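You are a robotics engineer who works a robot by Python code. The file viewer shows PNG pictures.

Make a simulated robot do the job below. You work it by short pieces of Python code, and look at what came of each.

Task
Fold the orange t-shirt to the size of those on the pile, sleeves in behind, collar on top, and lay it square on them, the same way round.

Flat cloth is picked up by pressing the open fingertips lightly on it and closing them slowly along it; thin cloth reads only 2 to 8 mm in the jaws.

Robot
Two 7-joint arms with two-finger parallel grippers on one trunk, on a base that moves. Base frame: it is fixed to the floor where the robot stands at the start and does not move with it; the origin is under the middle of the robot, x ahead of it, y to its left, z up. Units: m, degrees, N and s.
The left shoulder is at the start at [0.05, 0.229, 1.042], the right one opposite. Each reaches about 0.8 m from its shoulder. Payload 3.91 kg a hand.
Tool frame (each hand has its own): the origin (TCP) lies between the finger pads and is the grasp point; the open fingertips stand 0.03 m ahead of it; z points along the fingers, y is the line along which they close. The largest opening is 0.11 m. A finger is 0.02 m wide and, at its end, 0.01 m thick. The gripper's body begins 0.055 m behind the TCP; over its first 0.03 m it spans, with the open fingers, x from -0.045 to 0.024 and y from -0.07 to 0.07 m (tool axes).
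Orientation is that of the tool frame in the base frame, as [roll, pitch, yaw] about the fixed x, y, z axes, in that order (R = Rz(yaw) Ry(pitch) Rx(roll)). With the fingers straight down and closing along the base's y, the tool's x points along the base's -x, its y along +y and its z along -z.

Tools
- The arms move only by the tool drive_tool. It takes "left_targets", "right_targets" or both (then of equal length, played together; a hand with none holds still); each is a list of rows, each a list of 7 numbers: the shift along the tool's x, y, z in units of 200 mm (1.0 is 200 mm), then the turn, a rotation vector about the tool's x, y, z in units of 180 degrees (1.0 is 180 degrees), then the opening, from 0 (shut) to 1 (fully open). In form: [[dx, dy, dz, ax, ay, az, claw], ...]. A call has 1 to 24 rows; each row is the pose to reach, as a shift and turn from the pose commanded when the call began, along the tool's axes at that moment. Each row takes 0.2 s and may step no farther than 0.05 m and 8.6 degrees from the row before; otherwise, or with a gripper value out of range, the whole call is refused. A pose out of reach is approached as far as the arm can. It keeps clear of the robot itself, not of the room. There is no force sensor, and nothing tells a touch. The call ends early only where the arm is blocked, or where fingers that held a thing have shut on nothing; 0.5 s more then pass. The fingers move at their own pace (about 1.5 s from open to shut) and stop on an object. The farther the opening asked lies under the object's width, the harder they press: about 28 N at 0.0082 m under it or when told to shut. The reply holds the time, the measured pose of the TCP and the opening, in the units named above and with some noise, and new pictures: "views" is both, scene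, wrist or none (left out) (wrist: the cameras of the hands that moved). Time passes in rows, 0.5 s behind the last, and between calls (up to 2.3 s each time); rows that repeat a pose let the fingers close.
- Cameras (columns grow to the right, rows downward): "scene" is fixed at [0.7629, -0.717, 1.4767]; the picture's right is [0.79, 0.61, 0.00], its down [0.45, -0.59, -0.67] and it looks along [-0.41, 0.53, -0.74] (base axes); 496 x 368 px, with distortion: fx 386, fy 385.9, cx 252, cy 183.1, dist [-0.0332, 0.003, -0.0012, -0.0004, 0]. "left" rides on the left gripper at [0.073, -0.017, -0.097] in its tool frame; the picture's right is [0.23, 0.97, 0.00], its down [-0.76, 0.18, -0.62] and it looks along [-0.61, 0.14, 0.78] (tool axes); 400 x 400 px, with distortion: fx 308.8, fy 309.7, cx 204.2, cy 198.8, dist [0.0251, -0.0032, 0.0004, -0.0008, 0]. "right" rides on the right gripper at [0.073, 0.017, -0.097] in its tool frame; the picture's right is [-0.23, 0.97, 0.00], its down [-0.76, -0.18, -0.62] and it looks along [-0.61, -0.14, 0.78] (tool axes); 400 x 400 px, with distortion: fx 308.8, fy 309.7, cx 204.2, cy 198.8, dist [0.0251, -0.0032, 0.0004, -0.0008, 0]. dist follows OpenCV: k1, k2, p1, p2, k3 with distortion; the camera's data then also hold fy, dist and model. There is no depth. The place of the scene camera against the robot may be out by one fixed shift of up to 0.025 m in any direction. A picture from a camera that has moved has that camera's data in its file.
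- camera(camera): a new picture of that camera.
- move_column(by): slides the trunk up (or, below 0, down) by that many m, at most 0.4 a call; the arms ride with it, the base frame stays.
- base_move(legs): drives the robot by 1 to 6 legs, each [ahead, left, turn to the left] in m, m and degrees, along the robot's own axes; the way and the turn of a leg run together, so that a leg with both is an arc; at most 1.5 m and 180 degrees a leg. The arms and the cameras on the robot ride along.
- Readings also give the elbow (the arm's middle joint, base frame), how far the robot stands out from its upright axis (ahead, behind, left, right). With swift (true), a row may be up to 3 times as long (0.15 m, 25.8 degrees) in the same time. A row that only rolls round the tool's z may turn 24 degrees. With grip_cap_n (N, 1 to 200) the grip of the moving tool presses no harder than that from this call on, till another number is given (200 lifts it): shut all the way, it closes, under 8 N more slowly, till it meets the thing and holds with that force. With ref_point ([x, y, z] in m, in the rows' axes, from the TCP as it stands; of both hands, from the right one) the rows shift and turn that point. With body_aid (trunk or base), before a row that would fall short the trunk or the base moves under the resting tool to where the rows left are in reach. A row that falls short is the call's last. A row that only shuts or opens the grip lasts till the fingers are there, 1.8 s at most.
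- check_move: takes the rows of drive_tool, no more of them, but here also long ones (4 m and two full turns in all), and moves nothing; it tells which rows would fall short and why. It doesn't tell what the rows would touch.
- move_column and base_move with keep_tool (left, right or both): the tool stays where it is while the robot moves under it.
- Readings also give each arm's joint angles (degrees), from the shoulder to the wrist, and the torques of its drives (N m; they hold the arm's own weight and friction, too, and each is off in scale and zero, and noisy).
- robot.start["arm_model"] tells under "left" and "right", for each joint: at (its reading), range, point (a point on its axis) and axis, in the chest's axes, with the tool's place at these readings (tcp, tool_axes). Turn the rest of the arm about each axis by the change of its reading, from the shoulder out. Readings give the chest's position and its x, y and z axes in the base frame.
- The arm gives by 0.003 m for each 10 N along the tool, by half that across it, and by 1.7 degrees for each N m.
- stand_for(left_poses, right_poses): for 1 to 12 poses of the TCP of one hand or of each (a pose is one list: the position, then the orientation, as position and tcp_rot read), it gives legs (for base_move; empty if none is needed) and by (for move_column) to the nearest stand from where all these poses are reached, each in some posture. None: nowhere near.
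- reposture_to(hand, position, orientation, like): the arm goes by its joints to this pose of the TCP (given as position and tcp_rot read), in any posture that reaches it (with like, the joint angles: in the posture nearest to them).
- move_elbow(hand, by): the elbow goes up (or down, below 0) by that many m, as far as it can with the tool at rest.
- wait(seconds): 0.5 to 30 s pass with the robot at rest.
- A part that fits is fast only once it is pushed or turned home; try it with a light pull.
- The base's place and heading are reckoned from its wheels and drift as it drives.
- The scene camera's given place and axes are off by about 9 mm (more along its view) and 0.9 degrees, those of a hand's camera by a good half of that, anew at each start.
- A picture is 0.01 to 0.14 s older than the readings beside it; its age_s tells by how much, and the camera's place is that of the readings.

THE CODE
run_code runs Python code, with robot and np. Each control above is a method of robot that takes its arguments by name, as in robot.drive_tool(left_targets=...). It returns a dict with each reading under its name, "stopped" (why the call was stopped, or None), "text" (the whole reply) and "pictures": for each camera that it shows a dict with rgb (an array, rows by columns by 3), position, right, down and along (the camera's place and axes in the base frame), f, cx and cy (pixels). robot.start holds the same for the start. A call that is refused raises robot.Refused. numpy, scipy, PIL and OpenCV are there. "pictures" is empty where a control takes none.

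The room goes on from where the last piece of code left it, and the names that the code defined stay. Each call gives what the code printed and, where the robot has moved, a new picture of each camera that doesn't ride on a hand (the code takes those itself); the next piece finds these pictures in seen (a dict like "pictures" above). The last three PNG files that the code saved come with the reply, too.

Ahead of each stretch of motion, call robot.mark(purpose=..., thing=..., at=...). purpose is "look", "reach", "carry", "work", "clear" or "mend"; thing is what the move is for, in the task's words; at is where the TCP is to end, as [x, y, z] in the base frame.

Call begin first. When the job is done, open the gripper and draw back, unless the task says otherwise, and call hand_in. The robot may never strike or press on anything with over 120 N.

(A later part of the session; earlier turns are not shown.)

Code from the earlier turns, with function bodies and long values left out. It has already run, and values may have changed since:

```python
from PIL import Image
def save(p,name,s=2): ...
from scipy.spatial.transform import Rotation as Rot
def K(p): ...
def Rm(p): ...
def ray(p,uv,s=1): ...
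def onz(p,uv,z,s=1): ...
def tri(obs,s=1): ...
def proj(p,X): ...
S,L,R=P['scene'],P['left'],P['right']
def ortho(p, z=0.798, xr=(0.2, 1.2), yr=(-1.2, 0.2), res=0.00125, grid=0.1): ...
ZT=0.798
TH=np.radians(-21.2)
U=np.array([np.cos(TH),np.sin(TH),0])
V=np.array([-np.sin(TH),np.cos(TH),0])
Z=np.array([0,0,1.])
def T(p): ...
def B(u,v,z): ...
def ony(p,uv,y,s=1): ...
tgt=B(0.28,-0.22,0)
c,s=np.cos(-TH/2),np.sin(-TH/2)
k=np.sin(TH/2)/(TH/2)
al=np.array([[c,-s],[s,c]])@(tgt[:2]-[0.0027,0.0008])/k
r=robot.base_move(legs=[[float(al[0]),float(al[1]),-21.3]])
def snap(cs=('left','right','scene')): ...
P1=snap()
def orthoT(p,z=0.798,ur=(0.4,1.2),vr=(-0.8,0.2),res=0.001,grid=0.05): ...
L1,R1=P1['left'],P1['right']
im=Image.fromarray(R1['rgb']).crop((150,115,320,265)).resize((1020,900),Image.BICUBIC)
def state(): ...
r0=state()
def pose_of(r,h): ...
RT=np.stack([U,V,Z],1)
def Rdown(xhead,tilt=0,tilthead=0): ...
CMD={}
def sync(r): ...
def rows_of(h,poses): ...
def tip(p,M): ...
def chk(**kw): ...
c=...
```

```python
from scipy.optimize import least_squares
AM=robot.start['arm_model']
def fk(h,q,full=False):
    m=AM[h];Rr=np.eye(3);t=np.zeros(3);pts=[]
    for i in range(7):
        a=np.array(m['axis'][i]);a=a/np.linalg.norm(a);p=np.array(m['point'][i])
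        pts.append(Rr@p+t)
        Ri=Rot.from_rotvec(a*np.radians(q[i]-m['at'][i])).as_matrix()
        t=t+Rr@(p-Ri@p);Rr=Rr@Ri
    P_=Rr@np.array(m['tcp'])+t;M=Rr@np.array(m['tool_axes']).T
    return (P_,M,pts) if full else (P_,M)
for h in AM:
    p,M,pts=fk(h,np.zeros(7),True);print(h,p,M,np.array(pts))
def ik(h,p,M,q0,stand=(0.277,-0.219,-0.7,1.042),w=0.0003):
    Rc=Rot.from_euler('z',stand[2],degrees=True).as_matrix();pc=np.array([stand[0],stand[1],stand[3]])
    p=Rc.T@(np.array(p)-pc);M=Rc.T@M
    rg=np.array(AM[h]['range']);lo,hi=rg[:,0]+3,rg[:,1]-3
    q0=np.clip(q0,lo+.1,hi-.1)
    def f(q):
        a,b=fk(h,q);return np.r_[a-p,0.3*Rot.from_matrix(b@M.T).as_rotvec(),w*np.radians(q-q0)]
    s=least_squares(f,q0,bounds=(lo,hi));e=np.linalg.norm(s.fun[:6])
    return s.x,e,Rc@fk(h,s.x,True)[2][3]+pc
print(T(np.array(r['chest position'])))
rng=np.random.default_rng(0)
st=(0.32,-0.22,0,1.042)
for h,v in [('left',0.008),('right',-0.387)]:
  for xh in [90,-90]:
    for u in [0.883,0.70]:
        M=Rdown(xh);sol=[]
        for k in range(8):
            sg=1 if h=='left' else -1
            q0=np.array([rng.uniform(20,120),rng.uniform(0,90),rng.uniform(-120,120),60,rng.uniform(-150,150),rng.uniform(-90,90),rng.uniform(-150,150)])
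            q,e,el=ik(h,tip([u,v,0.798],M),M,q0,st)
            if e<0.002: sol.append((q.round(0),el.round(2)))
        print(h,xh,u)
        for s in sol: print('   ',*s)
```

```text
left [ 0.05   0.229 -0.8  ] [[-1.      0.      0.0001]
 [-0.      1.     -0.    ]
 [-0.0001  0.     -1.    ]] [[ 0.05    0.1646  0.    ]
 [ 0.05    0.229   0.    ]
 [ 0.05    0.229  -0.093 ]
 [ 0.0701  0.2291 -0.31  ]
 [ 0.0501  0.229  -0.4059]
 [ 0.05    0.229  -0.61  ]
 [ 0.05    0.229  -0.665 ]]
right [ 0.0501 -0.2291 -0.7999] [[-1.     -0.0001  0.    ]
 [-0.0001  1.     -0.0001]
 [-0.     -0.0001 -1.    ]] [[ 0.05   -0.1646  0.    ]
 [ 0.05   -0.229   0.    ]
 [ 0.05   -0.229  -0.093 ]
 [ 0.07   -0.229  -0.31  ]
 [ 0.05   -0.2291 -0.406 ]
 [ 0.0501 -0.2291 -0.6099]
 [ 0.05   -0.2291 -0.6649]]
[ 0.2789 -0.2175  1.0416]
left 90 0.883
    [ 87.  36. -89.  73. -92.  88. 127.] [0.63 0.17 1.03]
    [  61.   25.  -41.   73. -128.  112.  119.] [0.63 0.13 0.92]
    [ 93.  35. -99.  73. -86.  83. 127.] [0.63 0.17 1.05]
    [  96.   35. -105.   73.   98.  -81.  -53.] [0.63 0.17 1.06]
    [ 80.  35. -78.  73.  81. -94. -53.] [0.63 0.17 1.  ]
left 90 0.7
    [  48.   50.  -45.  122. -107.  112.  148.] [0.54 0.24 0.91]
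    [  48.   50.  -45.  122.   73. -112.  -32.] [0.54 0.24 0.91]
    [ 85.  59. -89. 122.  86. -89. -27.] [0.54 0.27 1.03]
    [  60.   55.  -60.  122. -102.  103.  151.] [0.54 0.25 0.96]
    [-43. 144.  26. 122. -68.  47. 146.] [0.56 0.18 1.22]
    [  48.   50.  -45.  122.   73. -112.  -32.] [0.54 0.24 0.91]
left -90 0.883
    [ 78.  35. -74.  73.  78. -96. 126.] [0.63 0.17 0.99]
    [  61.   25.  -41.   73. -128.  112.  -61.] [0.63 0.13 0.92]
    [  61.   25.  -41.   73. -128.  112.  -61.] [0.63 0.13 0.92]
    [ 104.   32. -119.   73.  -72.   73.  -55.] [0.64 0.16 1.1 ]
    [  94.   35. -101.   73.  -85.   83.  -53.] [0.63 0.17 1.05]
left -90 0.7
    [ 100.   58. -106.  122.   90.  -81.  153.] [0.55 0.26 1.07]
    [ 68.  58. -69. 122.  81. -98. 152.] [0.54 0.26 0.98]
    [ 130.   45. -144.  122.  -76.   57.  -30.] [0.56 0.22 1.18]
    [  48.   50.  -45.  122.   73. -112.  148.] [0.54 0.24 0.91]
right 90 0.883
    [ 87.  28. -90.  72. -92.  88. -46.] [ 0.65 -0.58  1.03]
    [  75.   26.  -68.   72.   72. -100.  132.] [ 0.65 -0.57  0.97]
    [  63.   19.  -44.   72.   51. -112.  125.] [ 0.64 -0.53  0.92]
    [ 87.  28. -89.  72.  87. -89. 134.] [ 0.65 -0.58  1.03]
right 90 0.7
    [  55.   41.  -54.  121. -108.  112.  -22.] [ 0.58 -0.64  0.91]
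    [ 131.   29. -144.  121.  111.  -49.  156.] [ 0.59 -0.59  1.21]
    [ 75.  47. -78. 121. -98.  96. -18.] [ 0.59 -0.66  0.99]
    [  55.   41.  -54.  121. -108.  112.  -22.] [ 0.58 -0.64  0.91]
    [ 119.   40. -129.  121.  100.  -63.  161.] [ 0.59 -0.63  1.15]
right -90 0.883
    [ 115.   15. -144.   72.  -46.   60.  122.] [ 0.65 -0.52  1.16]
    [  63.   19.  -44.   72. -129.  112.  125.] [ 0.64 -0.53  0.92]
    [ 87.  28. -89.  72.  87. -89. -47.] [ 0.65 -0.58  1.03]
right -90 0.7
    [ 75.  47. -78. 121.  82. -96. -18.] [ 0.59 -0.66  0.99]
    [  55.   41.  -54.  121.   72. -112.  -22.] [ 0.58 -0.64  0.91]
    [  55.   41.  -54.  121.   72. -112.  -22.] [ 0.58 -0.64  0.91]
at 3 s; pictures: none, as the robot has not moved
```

```python
st=(0.279,-0.2175,-0.7,1.042)
seqL=[([0.703,0.008,0.97],Rdown(90)),([0.703,0.008,0.798],Rdown(90)),([0.88,0.008,0.97],Rdown(90,15,0)),([0.677,0.008,0.806],Rdown(90,25,0)),([0.833,0.008,0.798],Rdown(90)),([0.66,0.008,0.96],Rdown(90)),([0.81,0.008,0.806],Rdown(90,20,180)),
      ([0.668,-0.175,0.8],Rdown(180)),([0.668,-0.175,1.06],Rdown(180)),([0.72,-0.35,1.06],Rdown(135,20,0)),([0.9,-0.465,1.03],Rdown(90,50,0)),([0.72,-0.465,0.83],Rdown(90,40,0))]
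seqR=[([0.703,-0.387,0.97],Rdown(-90)),([0.703,-0.387,0.798],Rdown(-90)),([0.88,-0.387,0.97],Rdown(-90,15,0)),([0.677,-0.387,0.806],Rdown(-90,25,0)),([0.833,-0.387,0.798],Rdown(-90)),([0.66,-0.387,0.96],Rdown(-90)),([0.81,-0.387,0.806],Rdown(-90,20,180)),
      ([0.818,-0.175,0.8],Rdown(0)),([0.818,-0.175,1.06],Rdown(0)),([0.826,-0.456,1.06],Rdown(-45,20,0)),([0.9,-0.615,1.03],Rdown(-90,50,0)),([0.72,-0.615,0.83],Rdown(-90,40,0))]
Q0={}
for h,seq in [('left',seqL),('right',seqR)]:
    q=np.array([105,45,-100,110,85,-90,-27.])
    for i,(p,M) in enumerate(seq):
        q,e,el=ik(h,tip(p,M),M,q,st);print(h,p,q.round(0),round(e,4),el.round(2))
        if i==0: Q0[h]=q
    for s in np.linspace(0,1,9):
        qq=np.array(r[h+'_joint angles'])*(1-s)+Q0[h]*s
        p,M,pts=fk(h,qq,True);print('    ',(p+[st[0],st[1],st[3]]).round(2),M[:,2].round(2),(pts[3]+[st[0],st[1],st[3]]).round(2))
```

```text
left [0.703, 0.008, 0.97] [ 113.   52.  -91.  106.  108. -102.  -34.] 0.0 [0.53 0.24 1.12]
left [0.703, 0.008, 0.798] [  96.   55. -101.  113.   90.  -83.  -32.] 0.0 [0.53 0.25 1.06]
left [0.88, 0.008, 0.97] [108.  37. -94.  74.  93. -89. -52.] 0.0 [0.58 0.18 1.12]
left [0.677, 0.008, 0.806] [  92.   67. -102.  138.   59.  -76.  -13.] 0.0 [0.48 0.29 1.04]
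left [0.833, 0.008, 0.798] [ 88.  38. -91.  77.  89. -87. -50.] 0.0 [0.59 0.18 1.03]
left [0.66, 0.008, 0.96] [ 106.   57.  -82.  116.  108. -105.  -27.] 0.0 [0.51 0.26 1.1 ]
left [0.81, 0.008, 0.806] [  88.   29.  -93.   57.  100. -104.  -60.] 0.0 [0.62 0.14 1.03]
left [0.668, -0.175, 0.8] [ 82.  25. -86. 109.  84. -93.  85.] 0.0 [0.62 0.12 1.01]
left [0.668, -0.175, 1.06] [ 112.   20.  -73.   92.  114. -112.   81.] 0.0 [0.61 0.09 1.16]
left [0.72, -0.35, 1.06] [ 118.  -10.  -81.   68.   95. -100.   34.] 0.0 [ 0.6  -0.06  1.19]
left [0.9, -0.465, 1.03] [107. -20. -90.  51.  58. -74. -15.] 0.0624 [ 0.6  -0.12  1.13]
left [0.72, -0.465, 0.83] [ 80. -20. -90.  79.  40. -93.   6.] 0.041 [ 0.61 -0.12  0.99]
     [ 0.69 -0.29  1.11] [ 0.01  0.01 -1.  ] [ 0.56 -0.03  1.25]
     [ 0.67 -0.36  1.13] [-0.17 -0.53 -0.83] [0.57 0.01 1.24]
     [ 0.69 -0.38  1.2 ] [-0.16 -0.9  -0.41] [0.58 0.05 1.23]
     [ 0.74 -0.36  1.27] [ 0.1  -0.99  0.01] [0.58 0.08 1.21]
     [ 0.82 -0.29  1.29] [ 0.5  -0.85  0.17] [0.58 0.12 1.2 ]
     [ 0.88 -0.2   1.24] [ 0.81 -0.58 -0.03] [0.57 0.15 1.18]
     [ 0.88 -0.12  1.14] [ 0.83 -0.33 -0.45] [0.56 0.19 1.16]
     [ 0.81 -0.05  1.05] [ 0.52 -0.14 -0.84] [0.54 0.22 1.14]
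     [0.7  0.01 1.  ] [-0. -0. -1.] [0.52 0.24 1.12]
right [0.703, -0.387, 0.97] [ 112.   42.  -90.  103.  109. -100.  -27.] 0.0 [ 0.55 -0.64  1.13]
right [0.703, -0.387, 0.798] [  95.   44. -101.  110.   91.  -82.  -25.] 0.0 [ 0.56 -0.65  1.06]
right [0.88, -0.387, 0.97] [108.  27. -94.  71.  93. -89. -47.] 0.0 [ 0.6  -0.58  1.13]
right [0.677, -0.387, 0.806] [  91.   52. -100.  136.   59.  -81.   -3.] 0.0 [ 0.53 -0.68  1.04]
right [0.833, -0.387, 0.798] [ 86.  29. -89.  74.  87. -89. -46.] 0.0 [ 0.61 -0.58  1.02]
right [0.66, -0.387, 0.96] [ 104.   45.  -80.  114.  108. -104.  -19.] 0.0 [ 0.55 -0.66  1.1 ]
right [0.81, -0.387, 0.806] [  87.   19.  -90.   53.  100. -104.  -56.] 0.0 [ 0.62 -0.53  1.03]
right [0.818, -0.175, 0.8] [  88.   -3.  -92.   54.   90.  -88. -124.] 0.0 [ 0.63 -0.41  1.03]
right [0.818, -0.175, 1.06] [ 116.  -20.  -89.   14.  104. -111. -143.] 0.0003 [ 0.58 -0.33  1.17]
right [0.826, -0.456, 1.06] [116.  42. -88.  84.  94. -97. -93.] 0.0 [ 0.54 -0.64  1.15]
right [0.9, -0.615, 1.03] [105.  65. -87.  91.  74. -62. -62.] 0.0 [ 0.47 -0.72  1.08]
right [0.72, -0.615, 0.83] [  92.   95. -101.  127.   58.  -51.  -47.] 0.0 [ 0.32 -0.76  1.04]
     [ 0.56 -0.53  1.13] [ 0.  0. -1.] [ 0.3  -0.67  1.26]
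     [ 0.6  -0.49  1.17] [ 0.28  0.64 -0.71] [ 0.28 -0.71  1.2 ]
     [ 0.64 -0.5   1.24] [ 0.5   0.86 -0.08] [ 0.28 -0.74  1.14]
     [ 0.7  -0.57  1.29] [0.66 0.64 0.4 ] [ 0.31 -0.75  1.08]
     [ 0.77 -0.61  1.26] [0.84 0.33 0.44] [ 0.36 -0.76  1.04]
     [ 0.84 -0.57  1.18] [0.96 0.25 0.1 ] [ 0.42 -0.74  1.03]
     [ 0.85 -0.48  1.09] [ 0.85  0.37 -0.39] [ 0.48 -0.72  1.04]
     [ 0.8  -0.4   1.02] [ 0.46  0.35 -0.82] [ 0.53 -0.68  1.08]
     [ 0.71 -0.38  1.  ] [ 0.  0. -1.] [ 0.56 -0.64  1.13]
at 3 s; pictures: none, as the robot has not moved
```

```python
seqL=[([0.703,0.008,0.95],Rdown(90)),([0.703,0.008,0.798],Rdown(90)),([0.88,0.008,0.97],Rdown(90,10,0)),([0.69,0.008,0.806],Rdown(90,18,0)),([0.845,0.008,0.798],Rdown(90)),([0.67,0.008,0.96],Rdown(90)),([0.82,0.008,0.806],Rdown(90,18,180)),
      ([0.68,-0.175,0.8],Rdown(0,20,0))]
seqR=[([0.703,-0.387,0.95],Rdown(-90)),([0.703,-0.387,0.798],Rdown(-90)),([0.88,-0.387,0.97],Rdown(-90,10,0)),([0.69,-0.387,0.806],Rdown(-90,18,0)),([0.845,-0.387,0.798],Rdown(-90)),([0.67,-0.387,0.96],Rdown(-90)),([0.82,-0.387,0.806],Rdown(-90,18,180)),
      ([0.83,-0.175,0.8],Rdown(0))]
for h,seq in [('left',seqL),('right',seqR)]:
    q=np.array([112,45,-105,110,-80,90,146.])
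    for i,(p,M) in enumerate(seq):
        q,e,el=ik(h,tip(p,M),M,q,st);print(h,p,q.round(0),round(e,4),el.round(2))
        if i==0: Q0[h]=q
    for s in np.linspace(0,1,9):
        qq=np.array(r[h+'_joint angles'])*(1-s)+Q0[h]*s
        p,M,pts=fk(h,qq,True);print('    ',(p+[st[0],st[1],st[3]]).round(2),M[:,2].round(2),(pts[3]+[st[0],st[1],st[3]]).round(2))
```

```text
left [0.703, 0.008, 0.95] [ 118.   52. -101.  108.  -71.   96.  145.] 0.0 [0.52 0.24 1.13]
left [0.703, 0.008, 0.798] [ 102.   54. -110.  113.  -87.   78.  148.] 0.0 [0.53 0.25 1.08]
left [0.88, 0.008, 0.97] [ 112.   33. -101.   67.  -79.   90.  124.] 0.0 [0.59 0.16 1.14]
left [0.69, 0.008, 0.806] [ 100.   63. -107.  131. -109.   75.  162.] 0.0 [0.49 0.28 1.06]
left [0.845, 0.008, 0.798] [ 92.  36. -98.  73. -86.  84. 128.] 0.0 [0.6  0.17 1.05]
left [0.67, 0.008, 0.96] [112.  56. -90. 114. -71. 102. 151.] 0.0 [0.51 0.25 1.11]
left [0.82, 0.008, 0.806] [ 91.  28. -98.  56. -76. 100. 119.] 0.0 [0.62 0.13 1.04]
left [0.68, -0.175, 0.8] [  95.   25. -102.  122. -112.   83.  100.] 0.0 [0.62 0.12 1.06]
     [ 0.69 -0.29  1.11] [ 0.01  0.01 -1.  ] [ 0.56 -0.03  1.25]
     [ 0.71 -0.25  1.1 ] [ 0.    0.01 -1.  ] [0.57 0.01 1.24]
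     [ 0.72 -0.21  1.09] [ 0.  0. -1.] [0.57 0.05 1.23]
     [ 0.73 -0.17  1.07] [ 0.  0. -1.] [0.57 0.08 1.22]
     [ 0.73 -0.13  1.06] [-0.  0. -1.] [0.57 0.12 1.21]
     [ 0.73 -0.09  1.04] [-0. -0. -1.] [0.56 0.16 1.19]
     [ 0.72 -0.05  1.02] [-0. -0. -1.] [0.55 0.19 1.17]
     [ 0.71 -0.02  1.  ] [-0. -0. -1.] [0.53 0.22 1.15]
     [0.7  0.01 0.98] [-0. -0. -1.] [0.51 0.24 1.13]
right [0.703, -0.387, 0.95] [116.  42. -99. 105. -69.  93. 152.] 0.0 [ 0.54 -0.64  1.15]
right [0.703, -0.387, 0.798] [ 102.   42. -109.  110.  -86.   77.  155.] 0.0 [ 0.56 -0.64  1.08]
right [0.88, -0.387, 0.97] [ 111.   24. -100.   64.  -79.   89.  128.] 0.0 [ 0.6  -0.56  1.14]
right [0.69, -0.387, 0.806] [  88.   50.  -94.  128. -112.   83.  169.] 0.0 [ 0.54 -0.67  1.03]
right [0.845, -0.387, 0.798] [ 86.  27. -87.  70. -94.  90. 132.] 0.0 [ 0.61 -0.57  1.02]
right [0.67, -0.387, 0.96] [102.  44. -79. 112. -74. 105. 160.] 0.0 [ 0.55 -0.65  1.1 ]
right [0.82, -0.387, 0.806] [ 87.  19. -89.  52. -82. 103. 124.] 0.0 [ 0.62 -0.53  1.03]
right [0.83, -0.175, 0.8] [ 88.  -5. -91.  48. -91.  88.  53.] 0.0 [ 0.63 -0.4   1.03]
     [ 0.56 -0.53  1.13] [ 0.  0. -1.] [ 0.3  -0.67  1.26]
     [ 0.56 -0.58  1.11] [ 0.08  0.19 -0.98] [ 0.27 -0.71  1.2 ]
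     [ 0.57 -0.6   1.08] [ 0.12  0.36 -0.93] [ 0.28 -0.74  1.14]
     [ 0.59 -0.6   1.04] [ 0.11  0.48 -0.87] [ 0.31 -0.75  1.08]
     [ 0.63 -0.56  1.01] [ 0.05  0.55 -0.83] [ 0.36 -0.76  1.04]
     [ 0.66 -0.51  0.99] [-0.03  0.54 -0.84] [ 0.42 -0.74  1.03]
     [ 0.68 -0.45  0.98] [-0.09  0.44 -0.89] [ 0.48 -0.72  1.05]
     [ 0.69 -0.41  0.98] [-0.08  0.25 -0.96] [ 0.52 -0.68  1.09]
     [ 0.71 -0.38  0.98] [ 0.  0. -1.] [ 0.55 -0.64  1.15]
at 3 s; pictures: none, as the robot has not moved
```

```python
def eul(M): return [float(a) for a in Rot.from_matrix(RT@M).as_euler('xyz',degrees=True)]
def BB(p): return [float(a) for a in RT@np.array(p,float)]
def brief(r):
    print('t',r.get('clock'),'stopped',r['stopped'])
    for h in ['left','right']:
        p,M=pose_of(r,h);p=RT.T@p;M=RT.T@M
        print(h,'tip',(p+0.03*M[:,2]).round(4),'z',M[:,2].round(2),'xhead',round(np.degrees(np.arctan2(M[1,0],M[0,0])),1),'w',r[h+'_gripper_width'],'q',r[h+'_joint angles'],'tq',r[h+'_joint torques'])
    print('chest',T(np.array(r['chest position'])))
for h,v,xh in [('left',0.008,90),('right',-0.387,-90)]:
    M=Rdown(xh);p=tip([0.703,v,0.95],M)
    robot.mark(purpose="reach",thing="orange t-shirt",at=BB(p))
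    r=robot.reposture_to(hand=h,position=BB(p),orientation=eul(M),like=[float(a) for a in Q0[h]])
    brief(r)
    if r['stopped']: break
sync(r)
P2=snap()
save(P2['left'],'left.png');save(P2['right'],'right.png')
```

```text
t 8.8 stopped None
left tip [0.703  0.0076 0.9495] z [ 0. -0. -1.] xhead 90.1 w 0.1098 q [119.0, 52.6, -102.6, 107.9, -70.2, 94.8, 145.1] tq [12.37, -2.65, 5.14, -2.79, -0.02, 0.21, -0.07]
right tip [ 0.5524 -0.5316  1.0996] z [ 0.  0. -1.] xhead 179.4 w 0.1098 q [13.3, 133.4, 19.8, 113.6, -36.4, 98.5, -149.7] tq [3.49, 8.38, 4.64, -4.99, 0.04, 0.01, 0.0]
chest [ 0.2792 -0.218   1.0421]
t 15.0 stopped None
left tip [0.7031 0.0076 0.9499] z [-0. -0. -1.] xhead 90.0 w 0.1098 q [119.1, 52.5, -102.5, 107.7, -70.1, 95.0, 145.0] tq [12.09, -2.42, 5.01, -2.45, -0.13, 0.08, -0.07]
right tip [ 0.7034 -0.3875  0.9504] z [-0. -0. -1.] xhead -89.9 w 0.1098 q [114.3, 41.6, -96.8, 104.7, -70.0, 94.7, 151.8] tq [12.39, -2.65, 7.44, -2.24, 0.07, 0.08, -0.04]
chest [ 0.2793 -0.2179  1.0409]
at 15 s; pictures: scene, left.png, right.png
```

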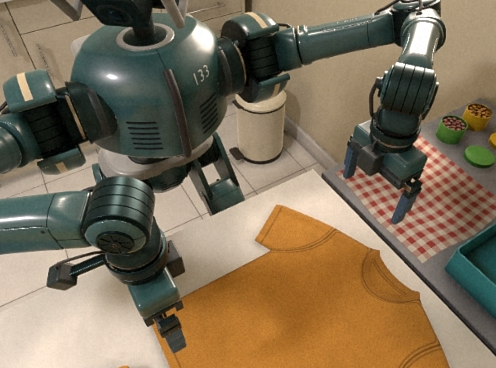

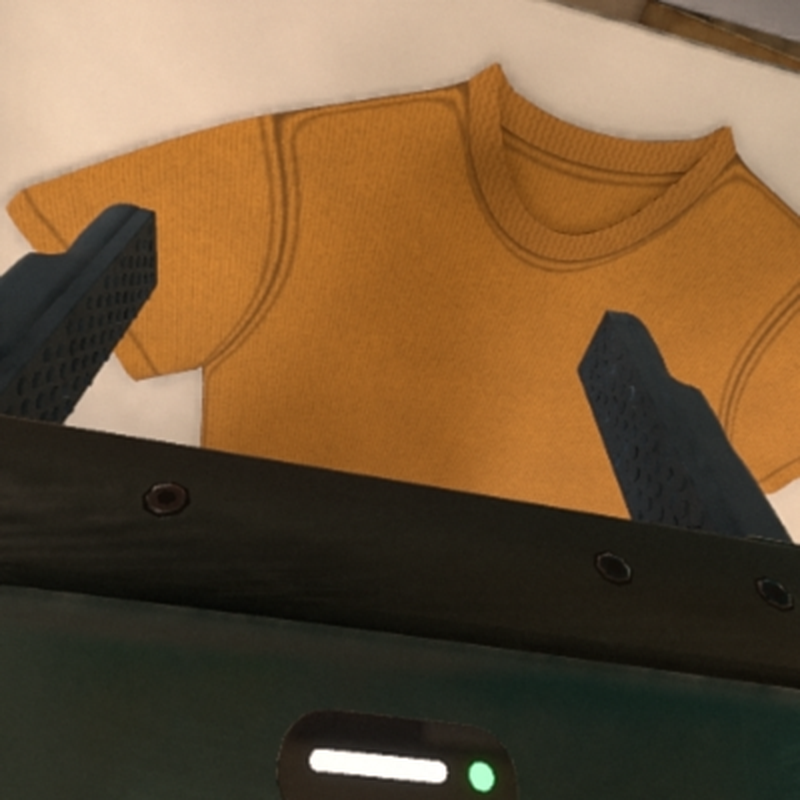

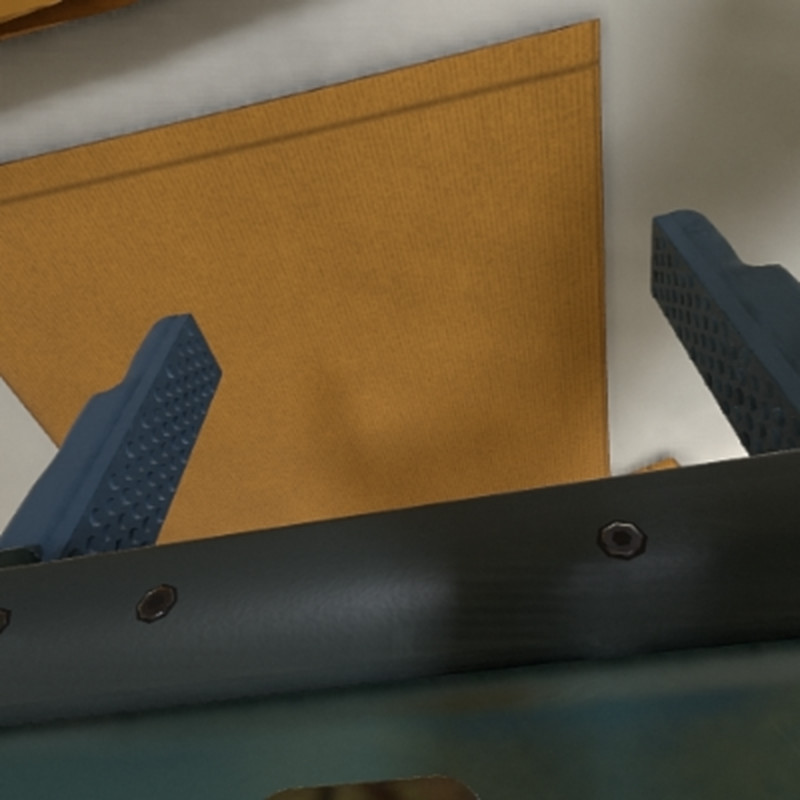

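```python
L2,R2=P2['left'],P2['right']
a=orthoT(L2,ur=(0.48,1.1),vr=(-0.55,0.15),res=0.0008);b=orthoT(R2,ur=(0.48,1.1),vr=(-0.55,0.15),res=0.0008)
Image.fromarray(a).save('a.png');Image.fromarray(b).save('b.png')
def tt(obs): 
    x,e=tri(obs,2);return T(x),e
print('pit',tt([(L2,(202,367)),(L1,(692,17))]),tt([(L2,(202,367)),(S,(540,501))]),tt([(L2,(202,367)),(R,(415,386))]))
print('collar far',tt([(L2,(730,127)),(L1,(765,380))]),tt([(L2,(730,127)),(S,(838,586))]))
print('collar near',tt([(L2,(499,63)),(L,(149,400))]),tt([(L2,(499,63)),(S,(758,502))]))
print('hem',tt([(R2,(598,18)),(R1,(624,125))]),tt([(R2,(598,18)),(S,(297,630))]),tt([(R2,(598,18)),(R,(107,353))]))
print('slv',tt([(R2,(676,458)),(L2,(137,380))]))
for n,uv in dict(cn=(499,63),cf=(730,127),pit=(202,367),sl1=(137,380),sl2=(8,208),sh=(262,116)).items(): print(n,T(onz(L2,uv,ZT,2)))
for n,uv in dict(hem=(598,18),side=(609,470),far=(0,380),hemf=(0,163)).items(): print(n,T(onz(R2,uv,ZT,2)))
```

```text
pit (array([ 0.6272, -0.1446,  0.7941]), [0.0071, 0.0071]) (array([ 0.6221, -0.1407,  0.7964]), [0.0015, 0.0015]) (array([ 0.6215, -0.1435,  0.796 ]), [0.0017, 0.0017])
collar far (array([0.8477, 0.0379, 0.7945]), [0.0069, 0.0069]) (array([0.8456, 0.0438, 0.7966]), [0.008, 0.008])
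collar near (array([0.7324, 0.0423, 0.808 ]), [0.0004, 0.0004]) (array([0.7384, 0.0439, 0.8015]), [0.0057, 0.0057])
hem (array([ 0.623 , -0.4071,  0.8016]), [0.0031, 0.0031]) (array([ 0.6187, -0.406 ,  0.7825]), [0.001, 0.001]) (array([ 0.624 , -0.4071,  0.7968]), [0.0028, 0.0028])
slv (array([ 0.5847, -0.1588,  0.7969]), [0.0008, 0.0008])
cn [0.7342 0.0404 0.798 ]
cf [0.8379 0.0393 0.798 ]
pit [ 0.621  -0.1402  0.798 ]
sl1 [ 0.5859 -0.1577  0.798 ]
sl2 [ 0.5328 -0.0686  0.798 ]
sh [ 0.6428 -0.0014  0.798 ]
hem [ 0.6228 -0.4096  0.798 ]
side [ 0.6251 -0.1582  0.798 ]
far [ 0.9557 -0.3078  0.798 ]
hemf [ 0.8815 -0.4125  0.798 ]
at 15 s; pictures: a.png, b.png
```

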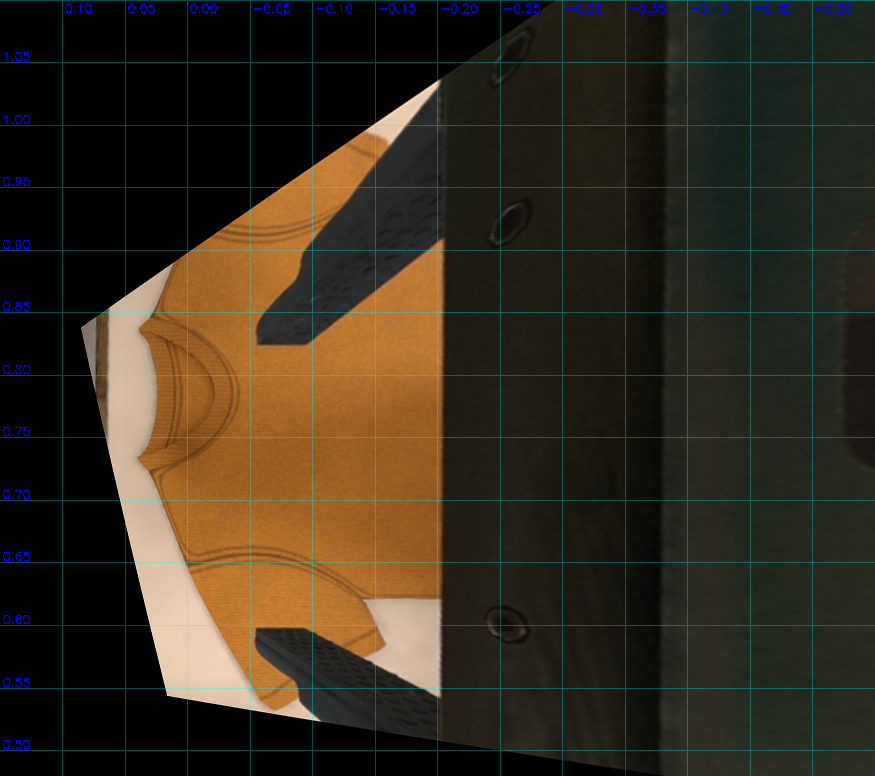

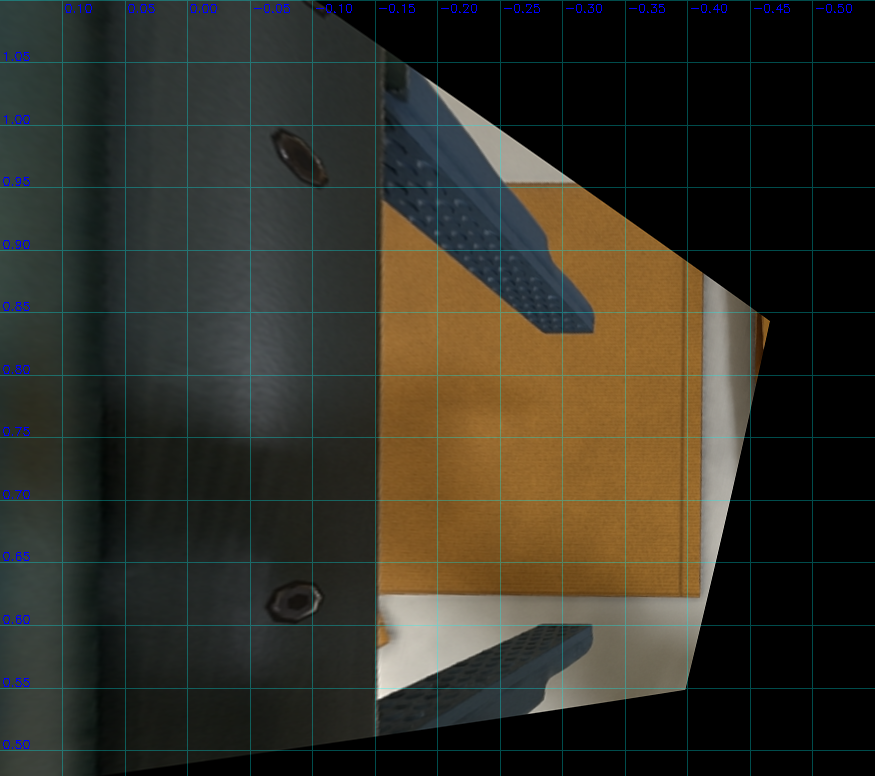

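```python
from scipy.spatial.transform import Slerp
def cur(h):
    p,M,g=CMD[h];return p+0.03*M[:,2],M,g
def seg(a,b,n,ease=True):
    """a,b=(tip,M,g) -> n poses (tip,M,g)"""
    sl=Slerp([0,1],Rot.from_matrix([a[1],b[1]]));out=[]
    for i in range(1,n+1):
        s=i/n
        if ease: s=0.5*s+0.5*(0.5-0.5*np.cos(np.pi*s))
        out.append((np.array(a[0])*(1-s)+np.array(b[0])*s,sl(s).as_matrix(),a[2]*(1-s)+b[2]*s))
    return out
def tcp(ps): return [(tip(p,M),M,g) for p,M,g in ps]
def drive(views='none',check=False,opts={},**kw):
    kw={h:tcp(v) for h,v in kw.items()}
    if check:
        c=chk(**kw);print('CHECK',c['text']);return c
    a={h+'_targets':rows_of(h,v) for h,v in kw.items()}
    r=robot.drive_tool(views=views,**a,**opts)
    for h,v in kw.items(): CMD[h]=list(v[-1])
    if r['stopped']:
        print('STOPPED',r['text']);g={h:CMD[h][2] for h in CMD};sync(r)
        for h in g: CMD[h][2]=g[h]
    brief(r);return r
CMD['left']=[tip([0.703,0.008,0.95],Rdown(90)),Rdown(90),1];CMD['right']=[tip([0.703,-0.387,0.95],Rdown(-90)),Rdown(-90),1]
UF=0.7015;VL=-0.004;VR=-0.394
path={}
for h,v,xh in [('left',VL,90),('right',VR,-90)]:
    M=Rdown(xh);a=(np.array([UF,v,0.812]),M,0.5);b=(np.array([UF,v,0.796]),M,0.5)
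    path[h]=seg(cur(h),a,7)+seg(a,b,3)
drive(check=True,**path)
robot.mark(purpose="reach",thing="orange t-shirt, near fold line",at=BB([UF,VL,0.826]))
r=drive(**path)
P3=snap();save(P3['left'],'left.png');save(P3['right'],'right.png')
```

```text
CHECK every row is in reach
t 17.3 stopped None
left tip [ 0.7011 -0.0046  0.7997] z [ 0. -0. -1.] xhead 89.9 w 0.0547 q [102.9, 51.9, -110.3, 112.9, -86.5, 77.8, 150.0] tq [9.27, -0.91, 3.31, -0.36, 0.12, 0.01, -0.06]
right tip [ 0.7019 -0.3945  0.8048] z [ 0. -0. -1.] xhead -90.0 w 0.0547 q [100.5, 43.5, -106.4, 110.2, -85.9, 79.1, 154.4] tq [4.69, -3.15, 1.55, -0.52, -0.18, -1.02, -0.01]
chest [ 0.2778 -0.2179  1.0425]
at 17 s; pictures: scene, left.png, right.png
```

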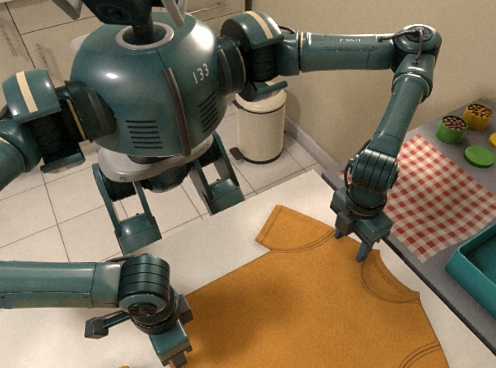

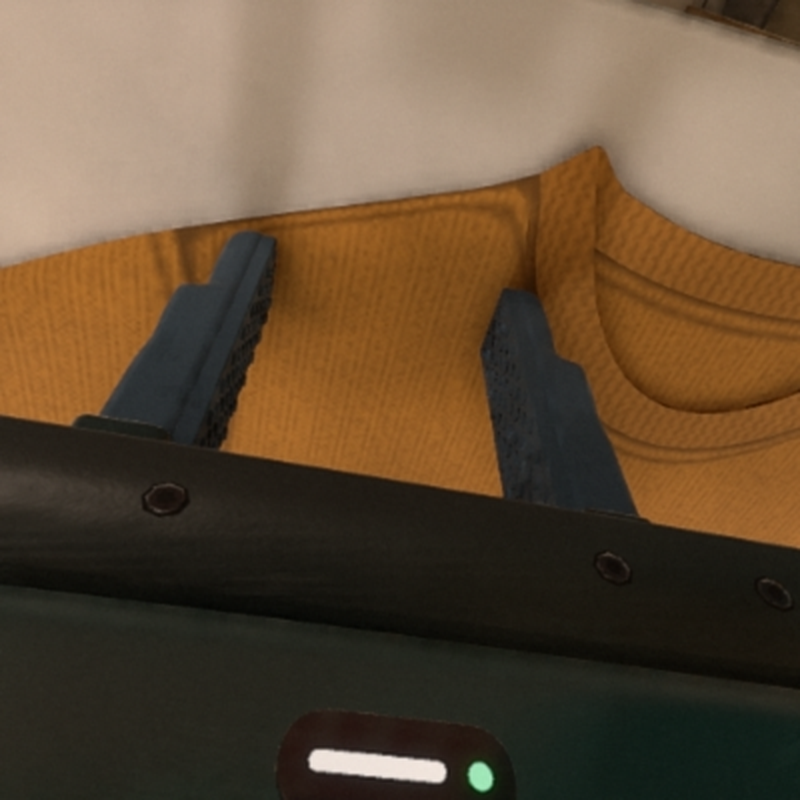

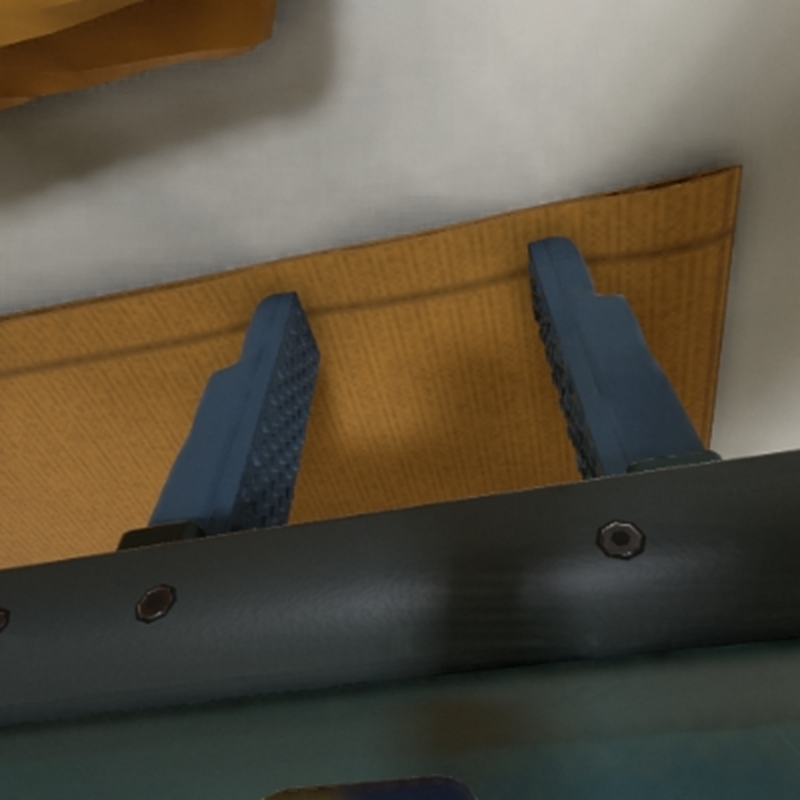

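```python
ZC={'left':0.7997,'right':0.8047}
path={}
for h in ['left','right']:
    p,M,g=cur(h);p2=p.copy();p2[2]=ZC[h]-0.0025
    a=(p2,M,0.47);path[h]=[a]+seg(a,(p2,M,0.0),10,False)+[(p2,M,0.0)]
robot.mark(purpose="work",thing="orange t-shirt, near side fold",at=BB([UF,VL,0.827]))
r=drive(**path)
P3=snap();save(P3['left'],'left.png');save(P3['right'],'right.png')
```

```text
t 26.6 stopped None
left tip [ 0.7021 -0.0048  0.7998] z [ 0.01 -0.   -1.  ] xhead 89.8 w 0.0061 q [102.9, 52.1, -110.1, 113.2, -86.7, 77.7, 150.0] tq [9.73, -0.54, 3.67, -0.77, -0.38, 0.23, -0.01]
right tip [ 0.7012 -0.3937  0.8052] z [ 0.    0.01 -1.  ] xhead -90.0 w 0.0053 q [100.5, 43.9, -106.1, 110.7, -85.8, 78.9, 154.4] tq [10.36, -0.73, 4.87, -0.27, -0.07, 0.18, 0.04]
chest [ 0.2784 -0.2179  1.0419]
at 27 s; pictures: scene, left.png, right.png
```

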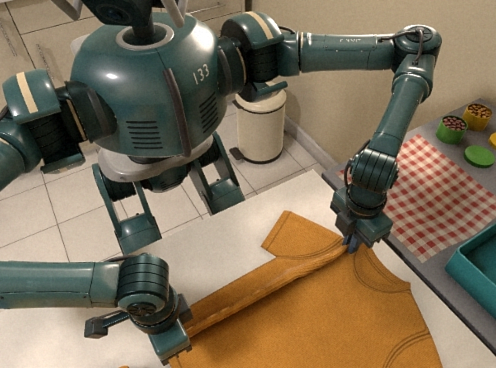

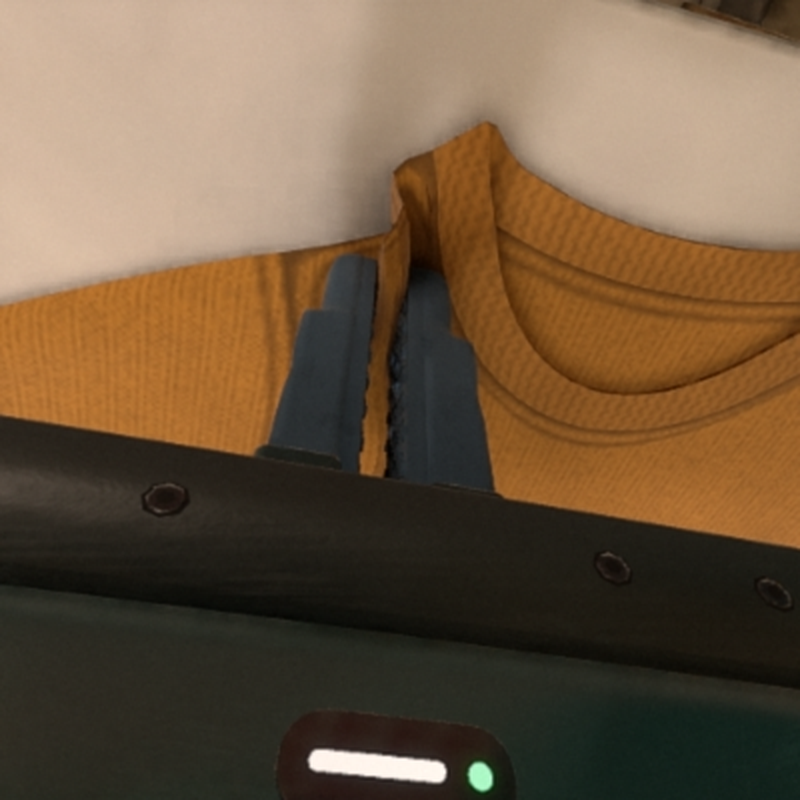

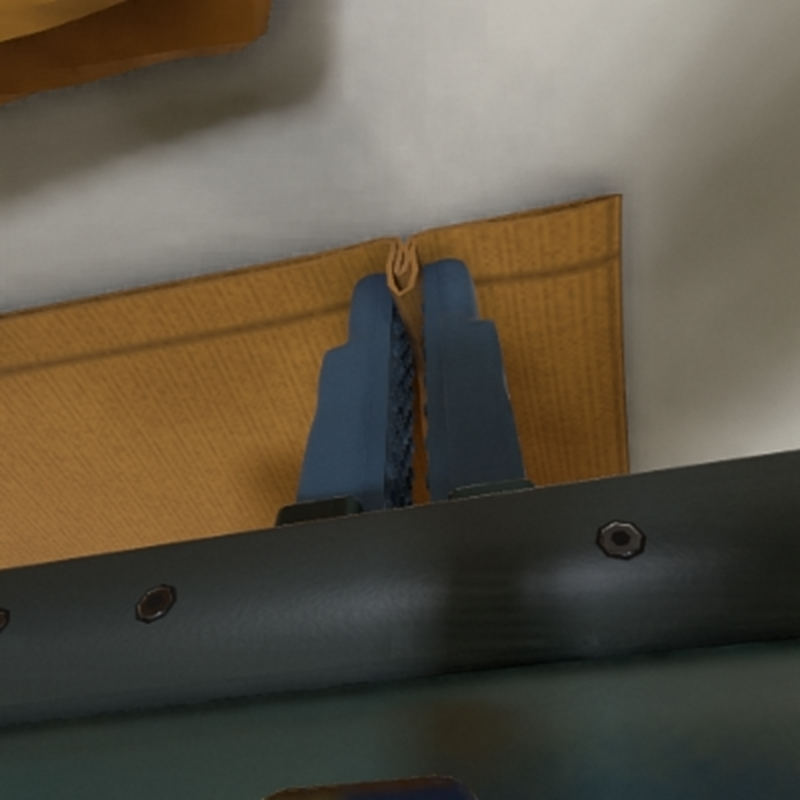

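```python
def crop(p,box,name,s=8):
    im=Image.fromarray(p['rgb']).crop(box);im.resize((im.width*s,im.height*s),Image.BICUBIC).save(name)
crop(P3['right'],(160,95,250,185),'a.png',10);crop(P3['left'],(150,50,270,170),'b.png',8);save(P3['scene'],'c.png')
```

```text
at 27 s; pictures: a.png, b.png, c.png
```

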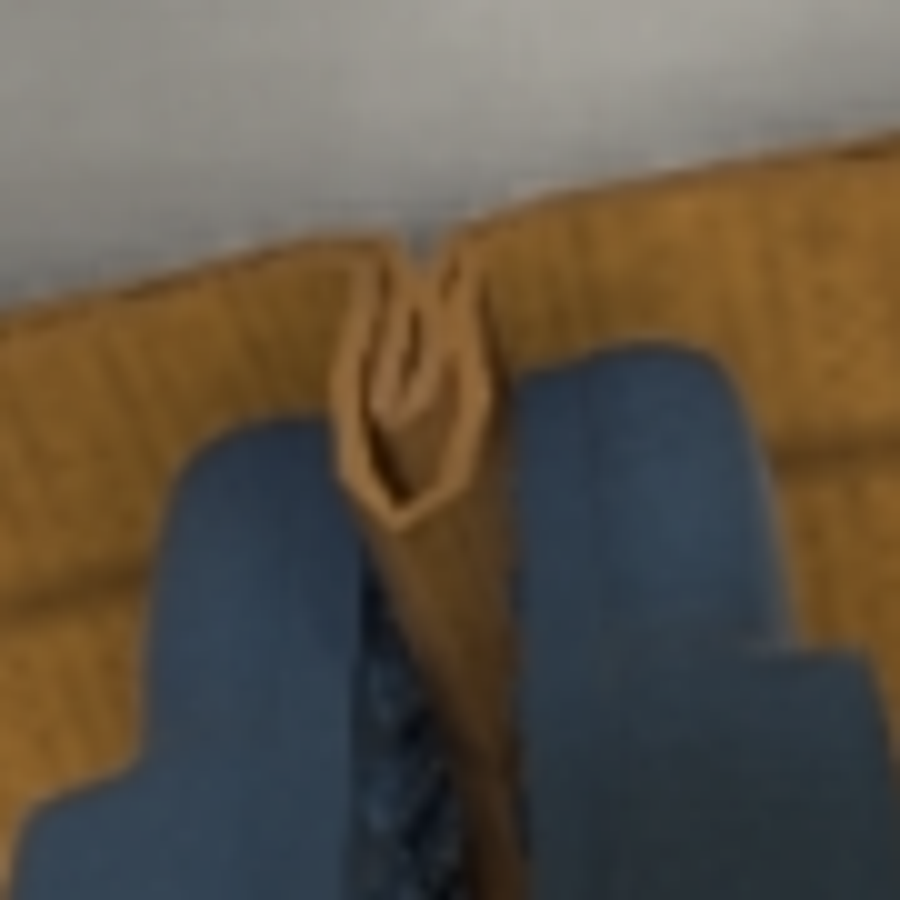

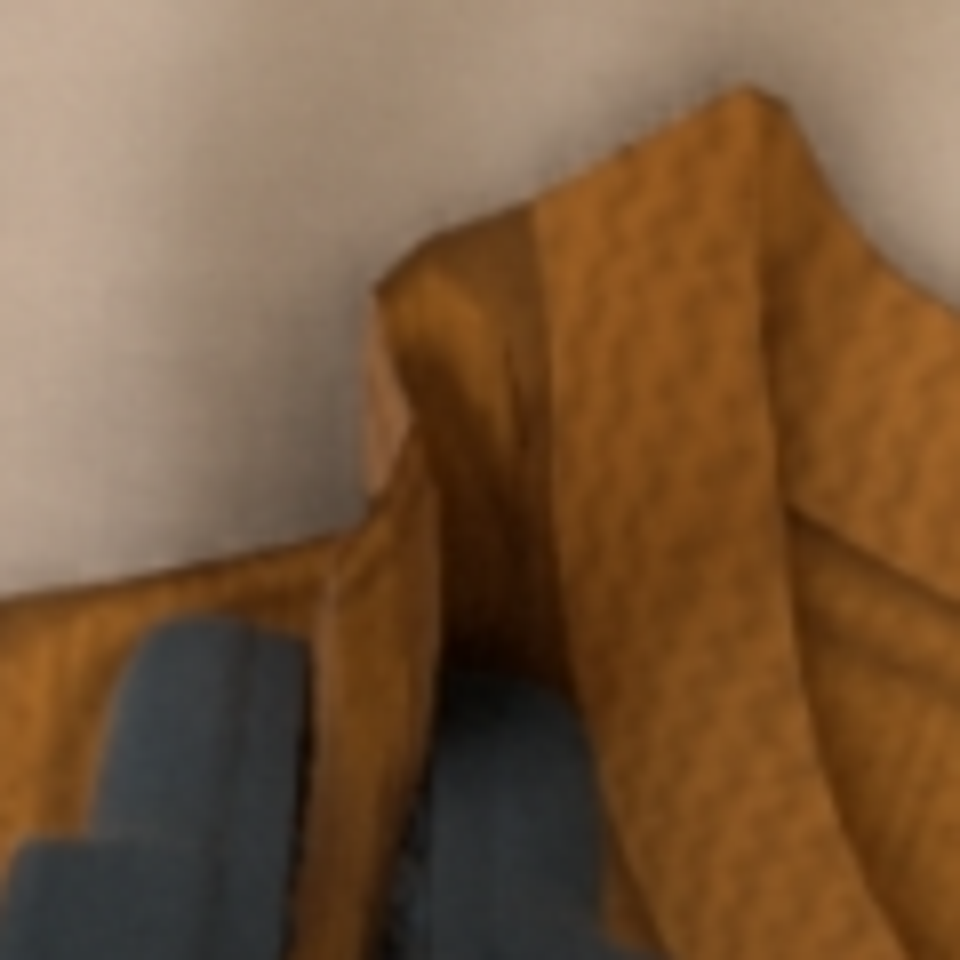

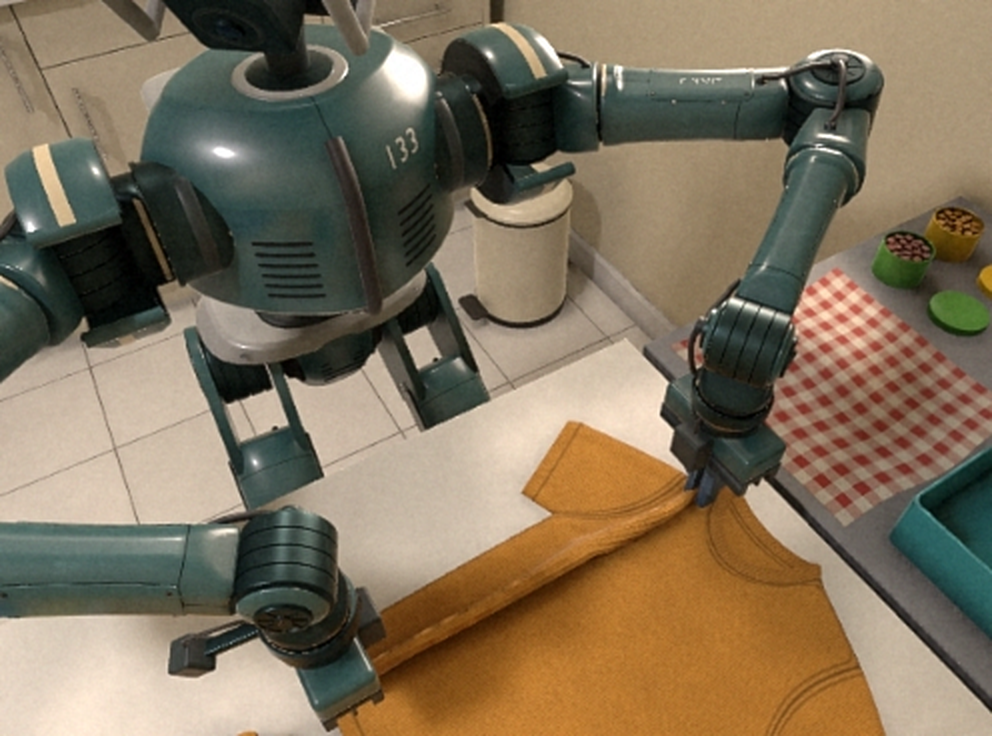

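```python
def spline(keys,n,ease=True):
    """keys: list of (tip,M,g); smooth path with n rows, evenly paced by length"""
    from scipy.interpolate import PchipInterpolator
    Pp=np.array([k[0] for k in keys],float);d=np.r_[0,np.cumsum(np.linalg.norm(np.diff(Pp,axis=0),axis=1)+1e-4)];d/=d[-1]
    f=PchipInterpolator(d,Pp);sl=Slerp(d,Rot.from_matrix([k[1] for k in keys]));out=[]
    for i in range(1,n+1):
        s=i/n
        if ease: s=0.45*s+0.55*(0.5-0.5*np.cos(np.pi*s))
        s=min(s,1);out.append((f(s),sl(s).as_matrix(),float(np.interp(s,d,[k[2] for k in keys]))))
    return out
path={}
for h,v,xh,dv in [('left',VL,90,0.001),('right',VR,-90,-0.001)]:
    z0=ZC[h];M=Rdown(xh)
    path[h]=spline([cur(h),([UF+0.012,v+dv,z0+0.035],M,0),([UF+0.075,v+dv,z0+0.115],M,0),([UF+0.15,v+dv,z0+0.18],M,0)],14)
drive(check=True,**path)
robot.mark(purpose="work",thing="orange t-shirt, near side fold",at=BB([UF+0.15,VL,1.01]))
r=drive(**path)
P4=snap();save(P4['left'],'left.png');save(P4['right'],'right.png');save(P4['scene'],'c.png')
```

```text
CHECK every row is in reach
t 30.0 stopped None
left tip [ 0.8512 -0.0033  0.9798] z [ 0.01  0.   -1.  ] xhead 89.9 w 0.0038 q [112.8, 29.9, -101.4, 63.2, -72.9, 98.8, 123.4] tq [18.05, -0.4, 4.0, -2.07, -0.28, 0.13, -0.04]
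right tip [ 0.8512 -0.3947  0.9849] z [ 0. -0. -1.] xhead -89.7 w 0.0049 q [111.1, 22.0, -98.1, 58.3, -73.4, 100.2, 125.2] tq [17.35, 0.43, 6.05, -1.39, -0.1, -0.06, 0.04]
chest [ 0.2792 -0.218   1.0425]
at 31 s; pictures: scene, left.png, right.png, c.png
```

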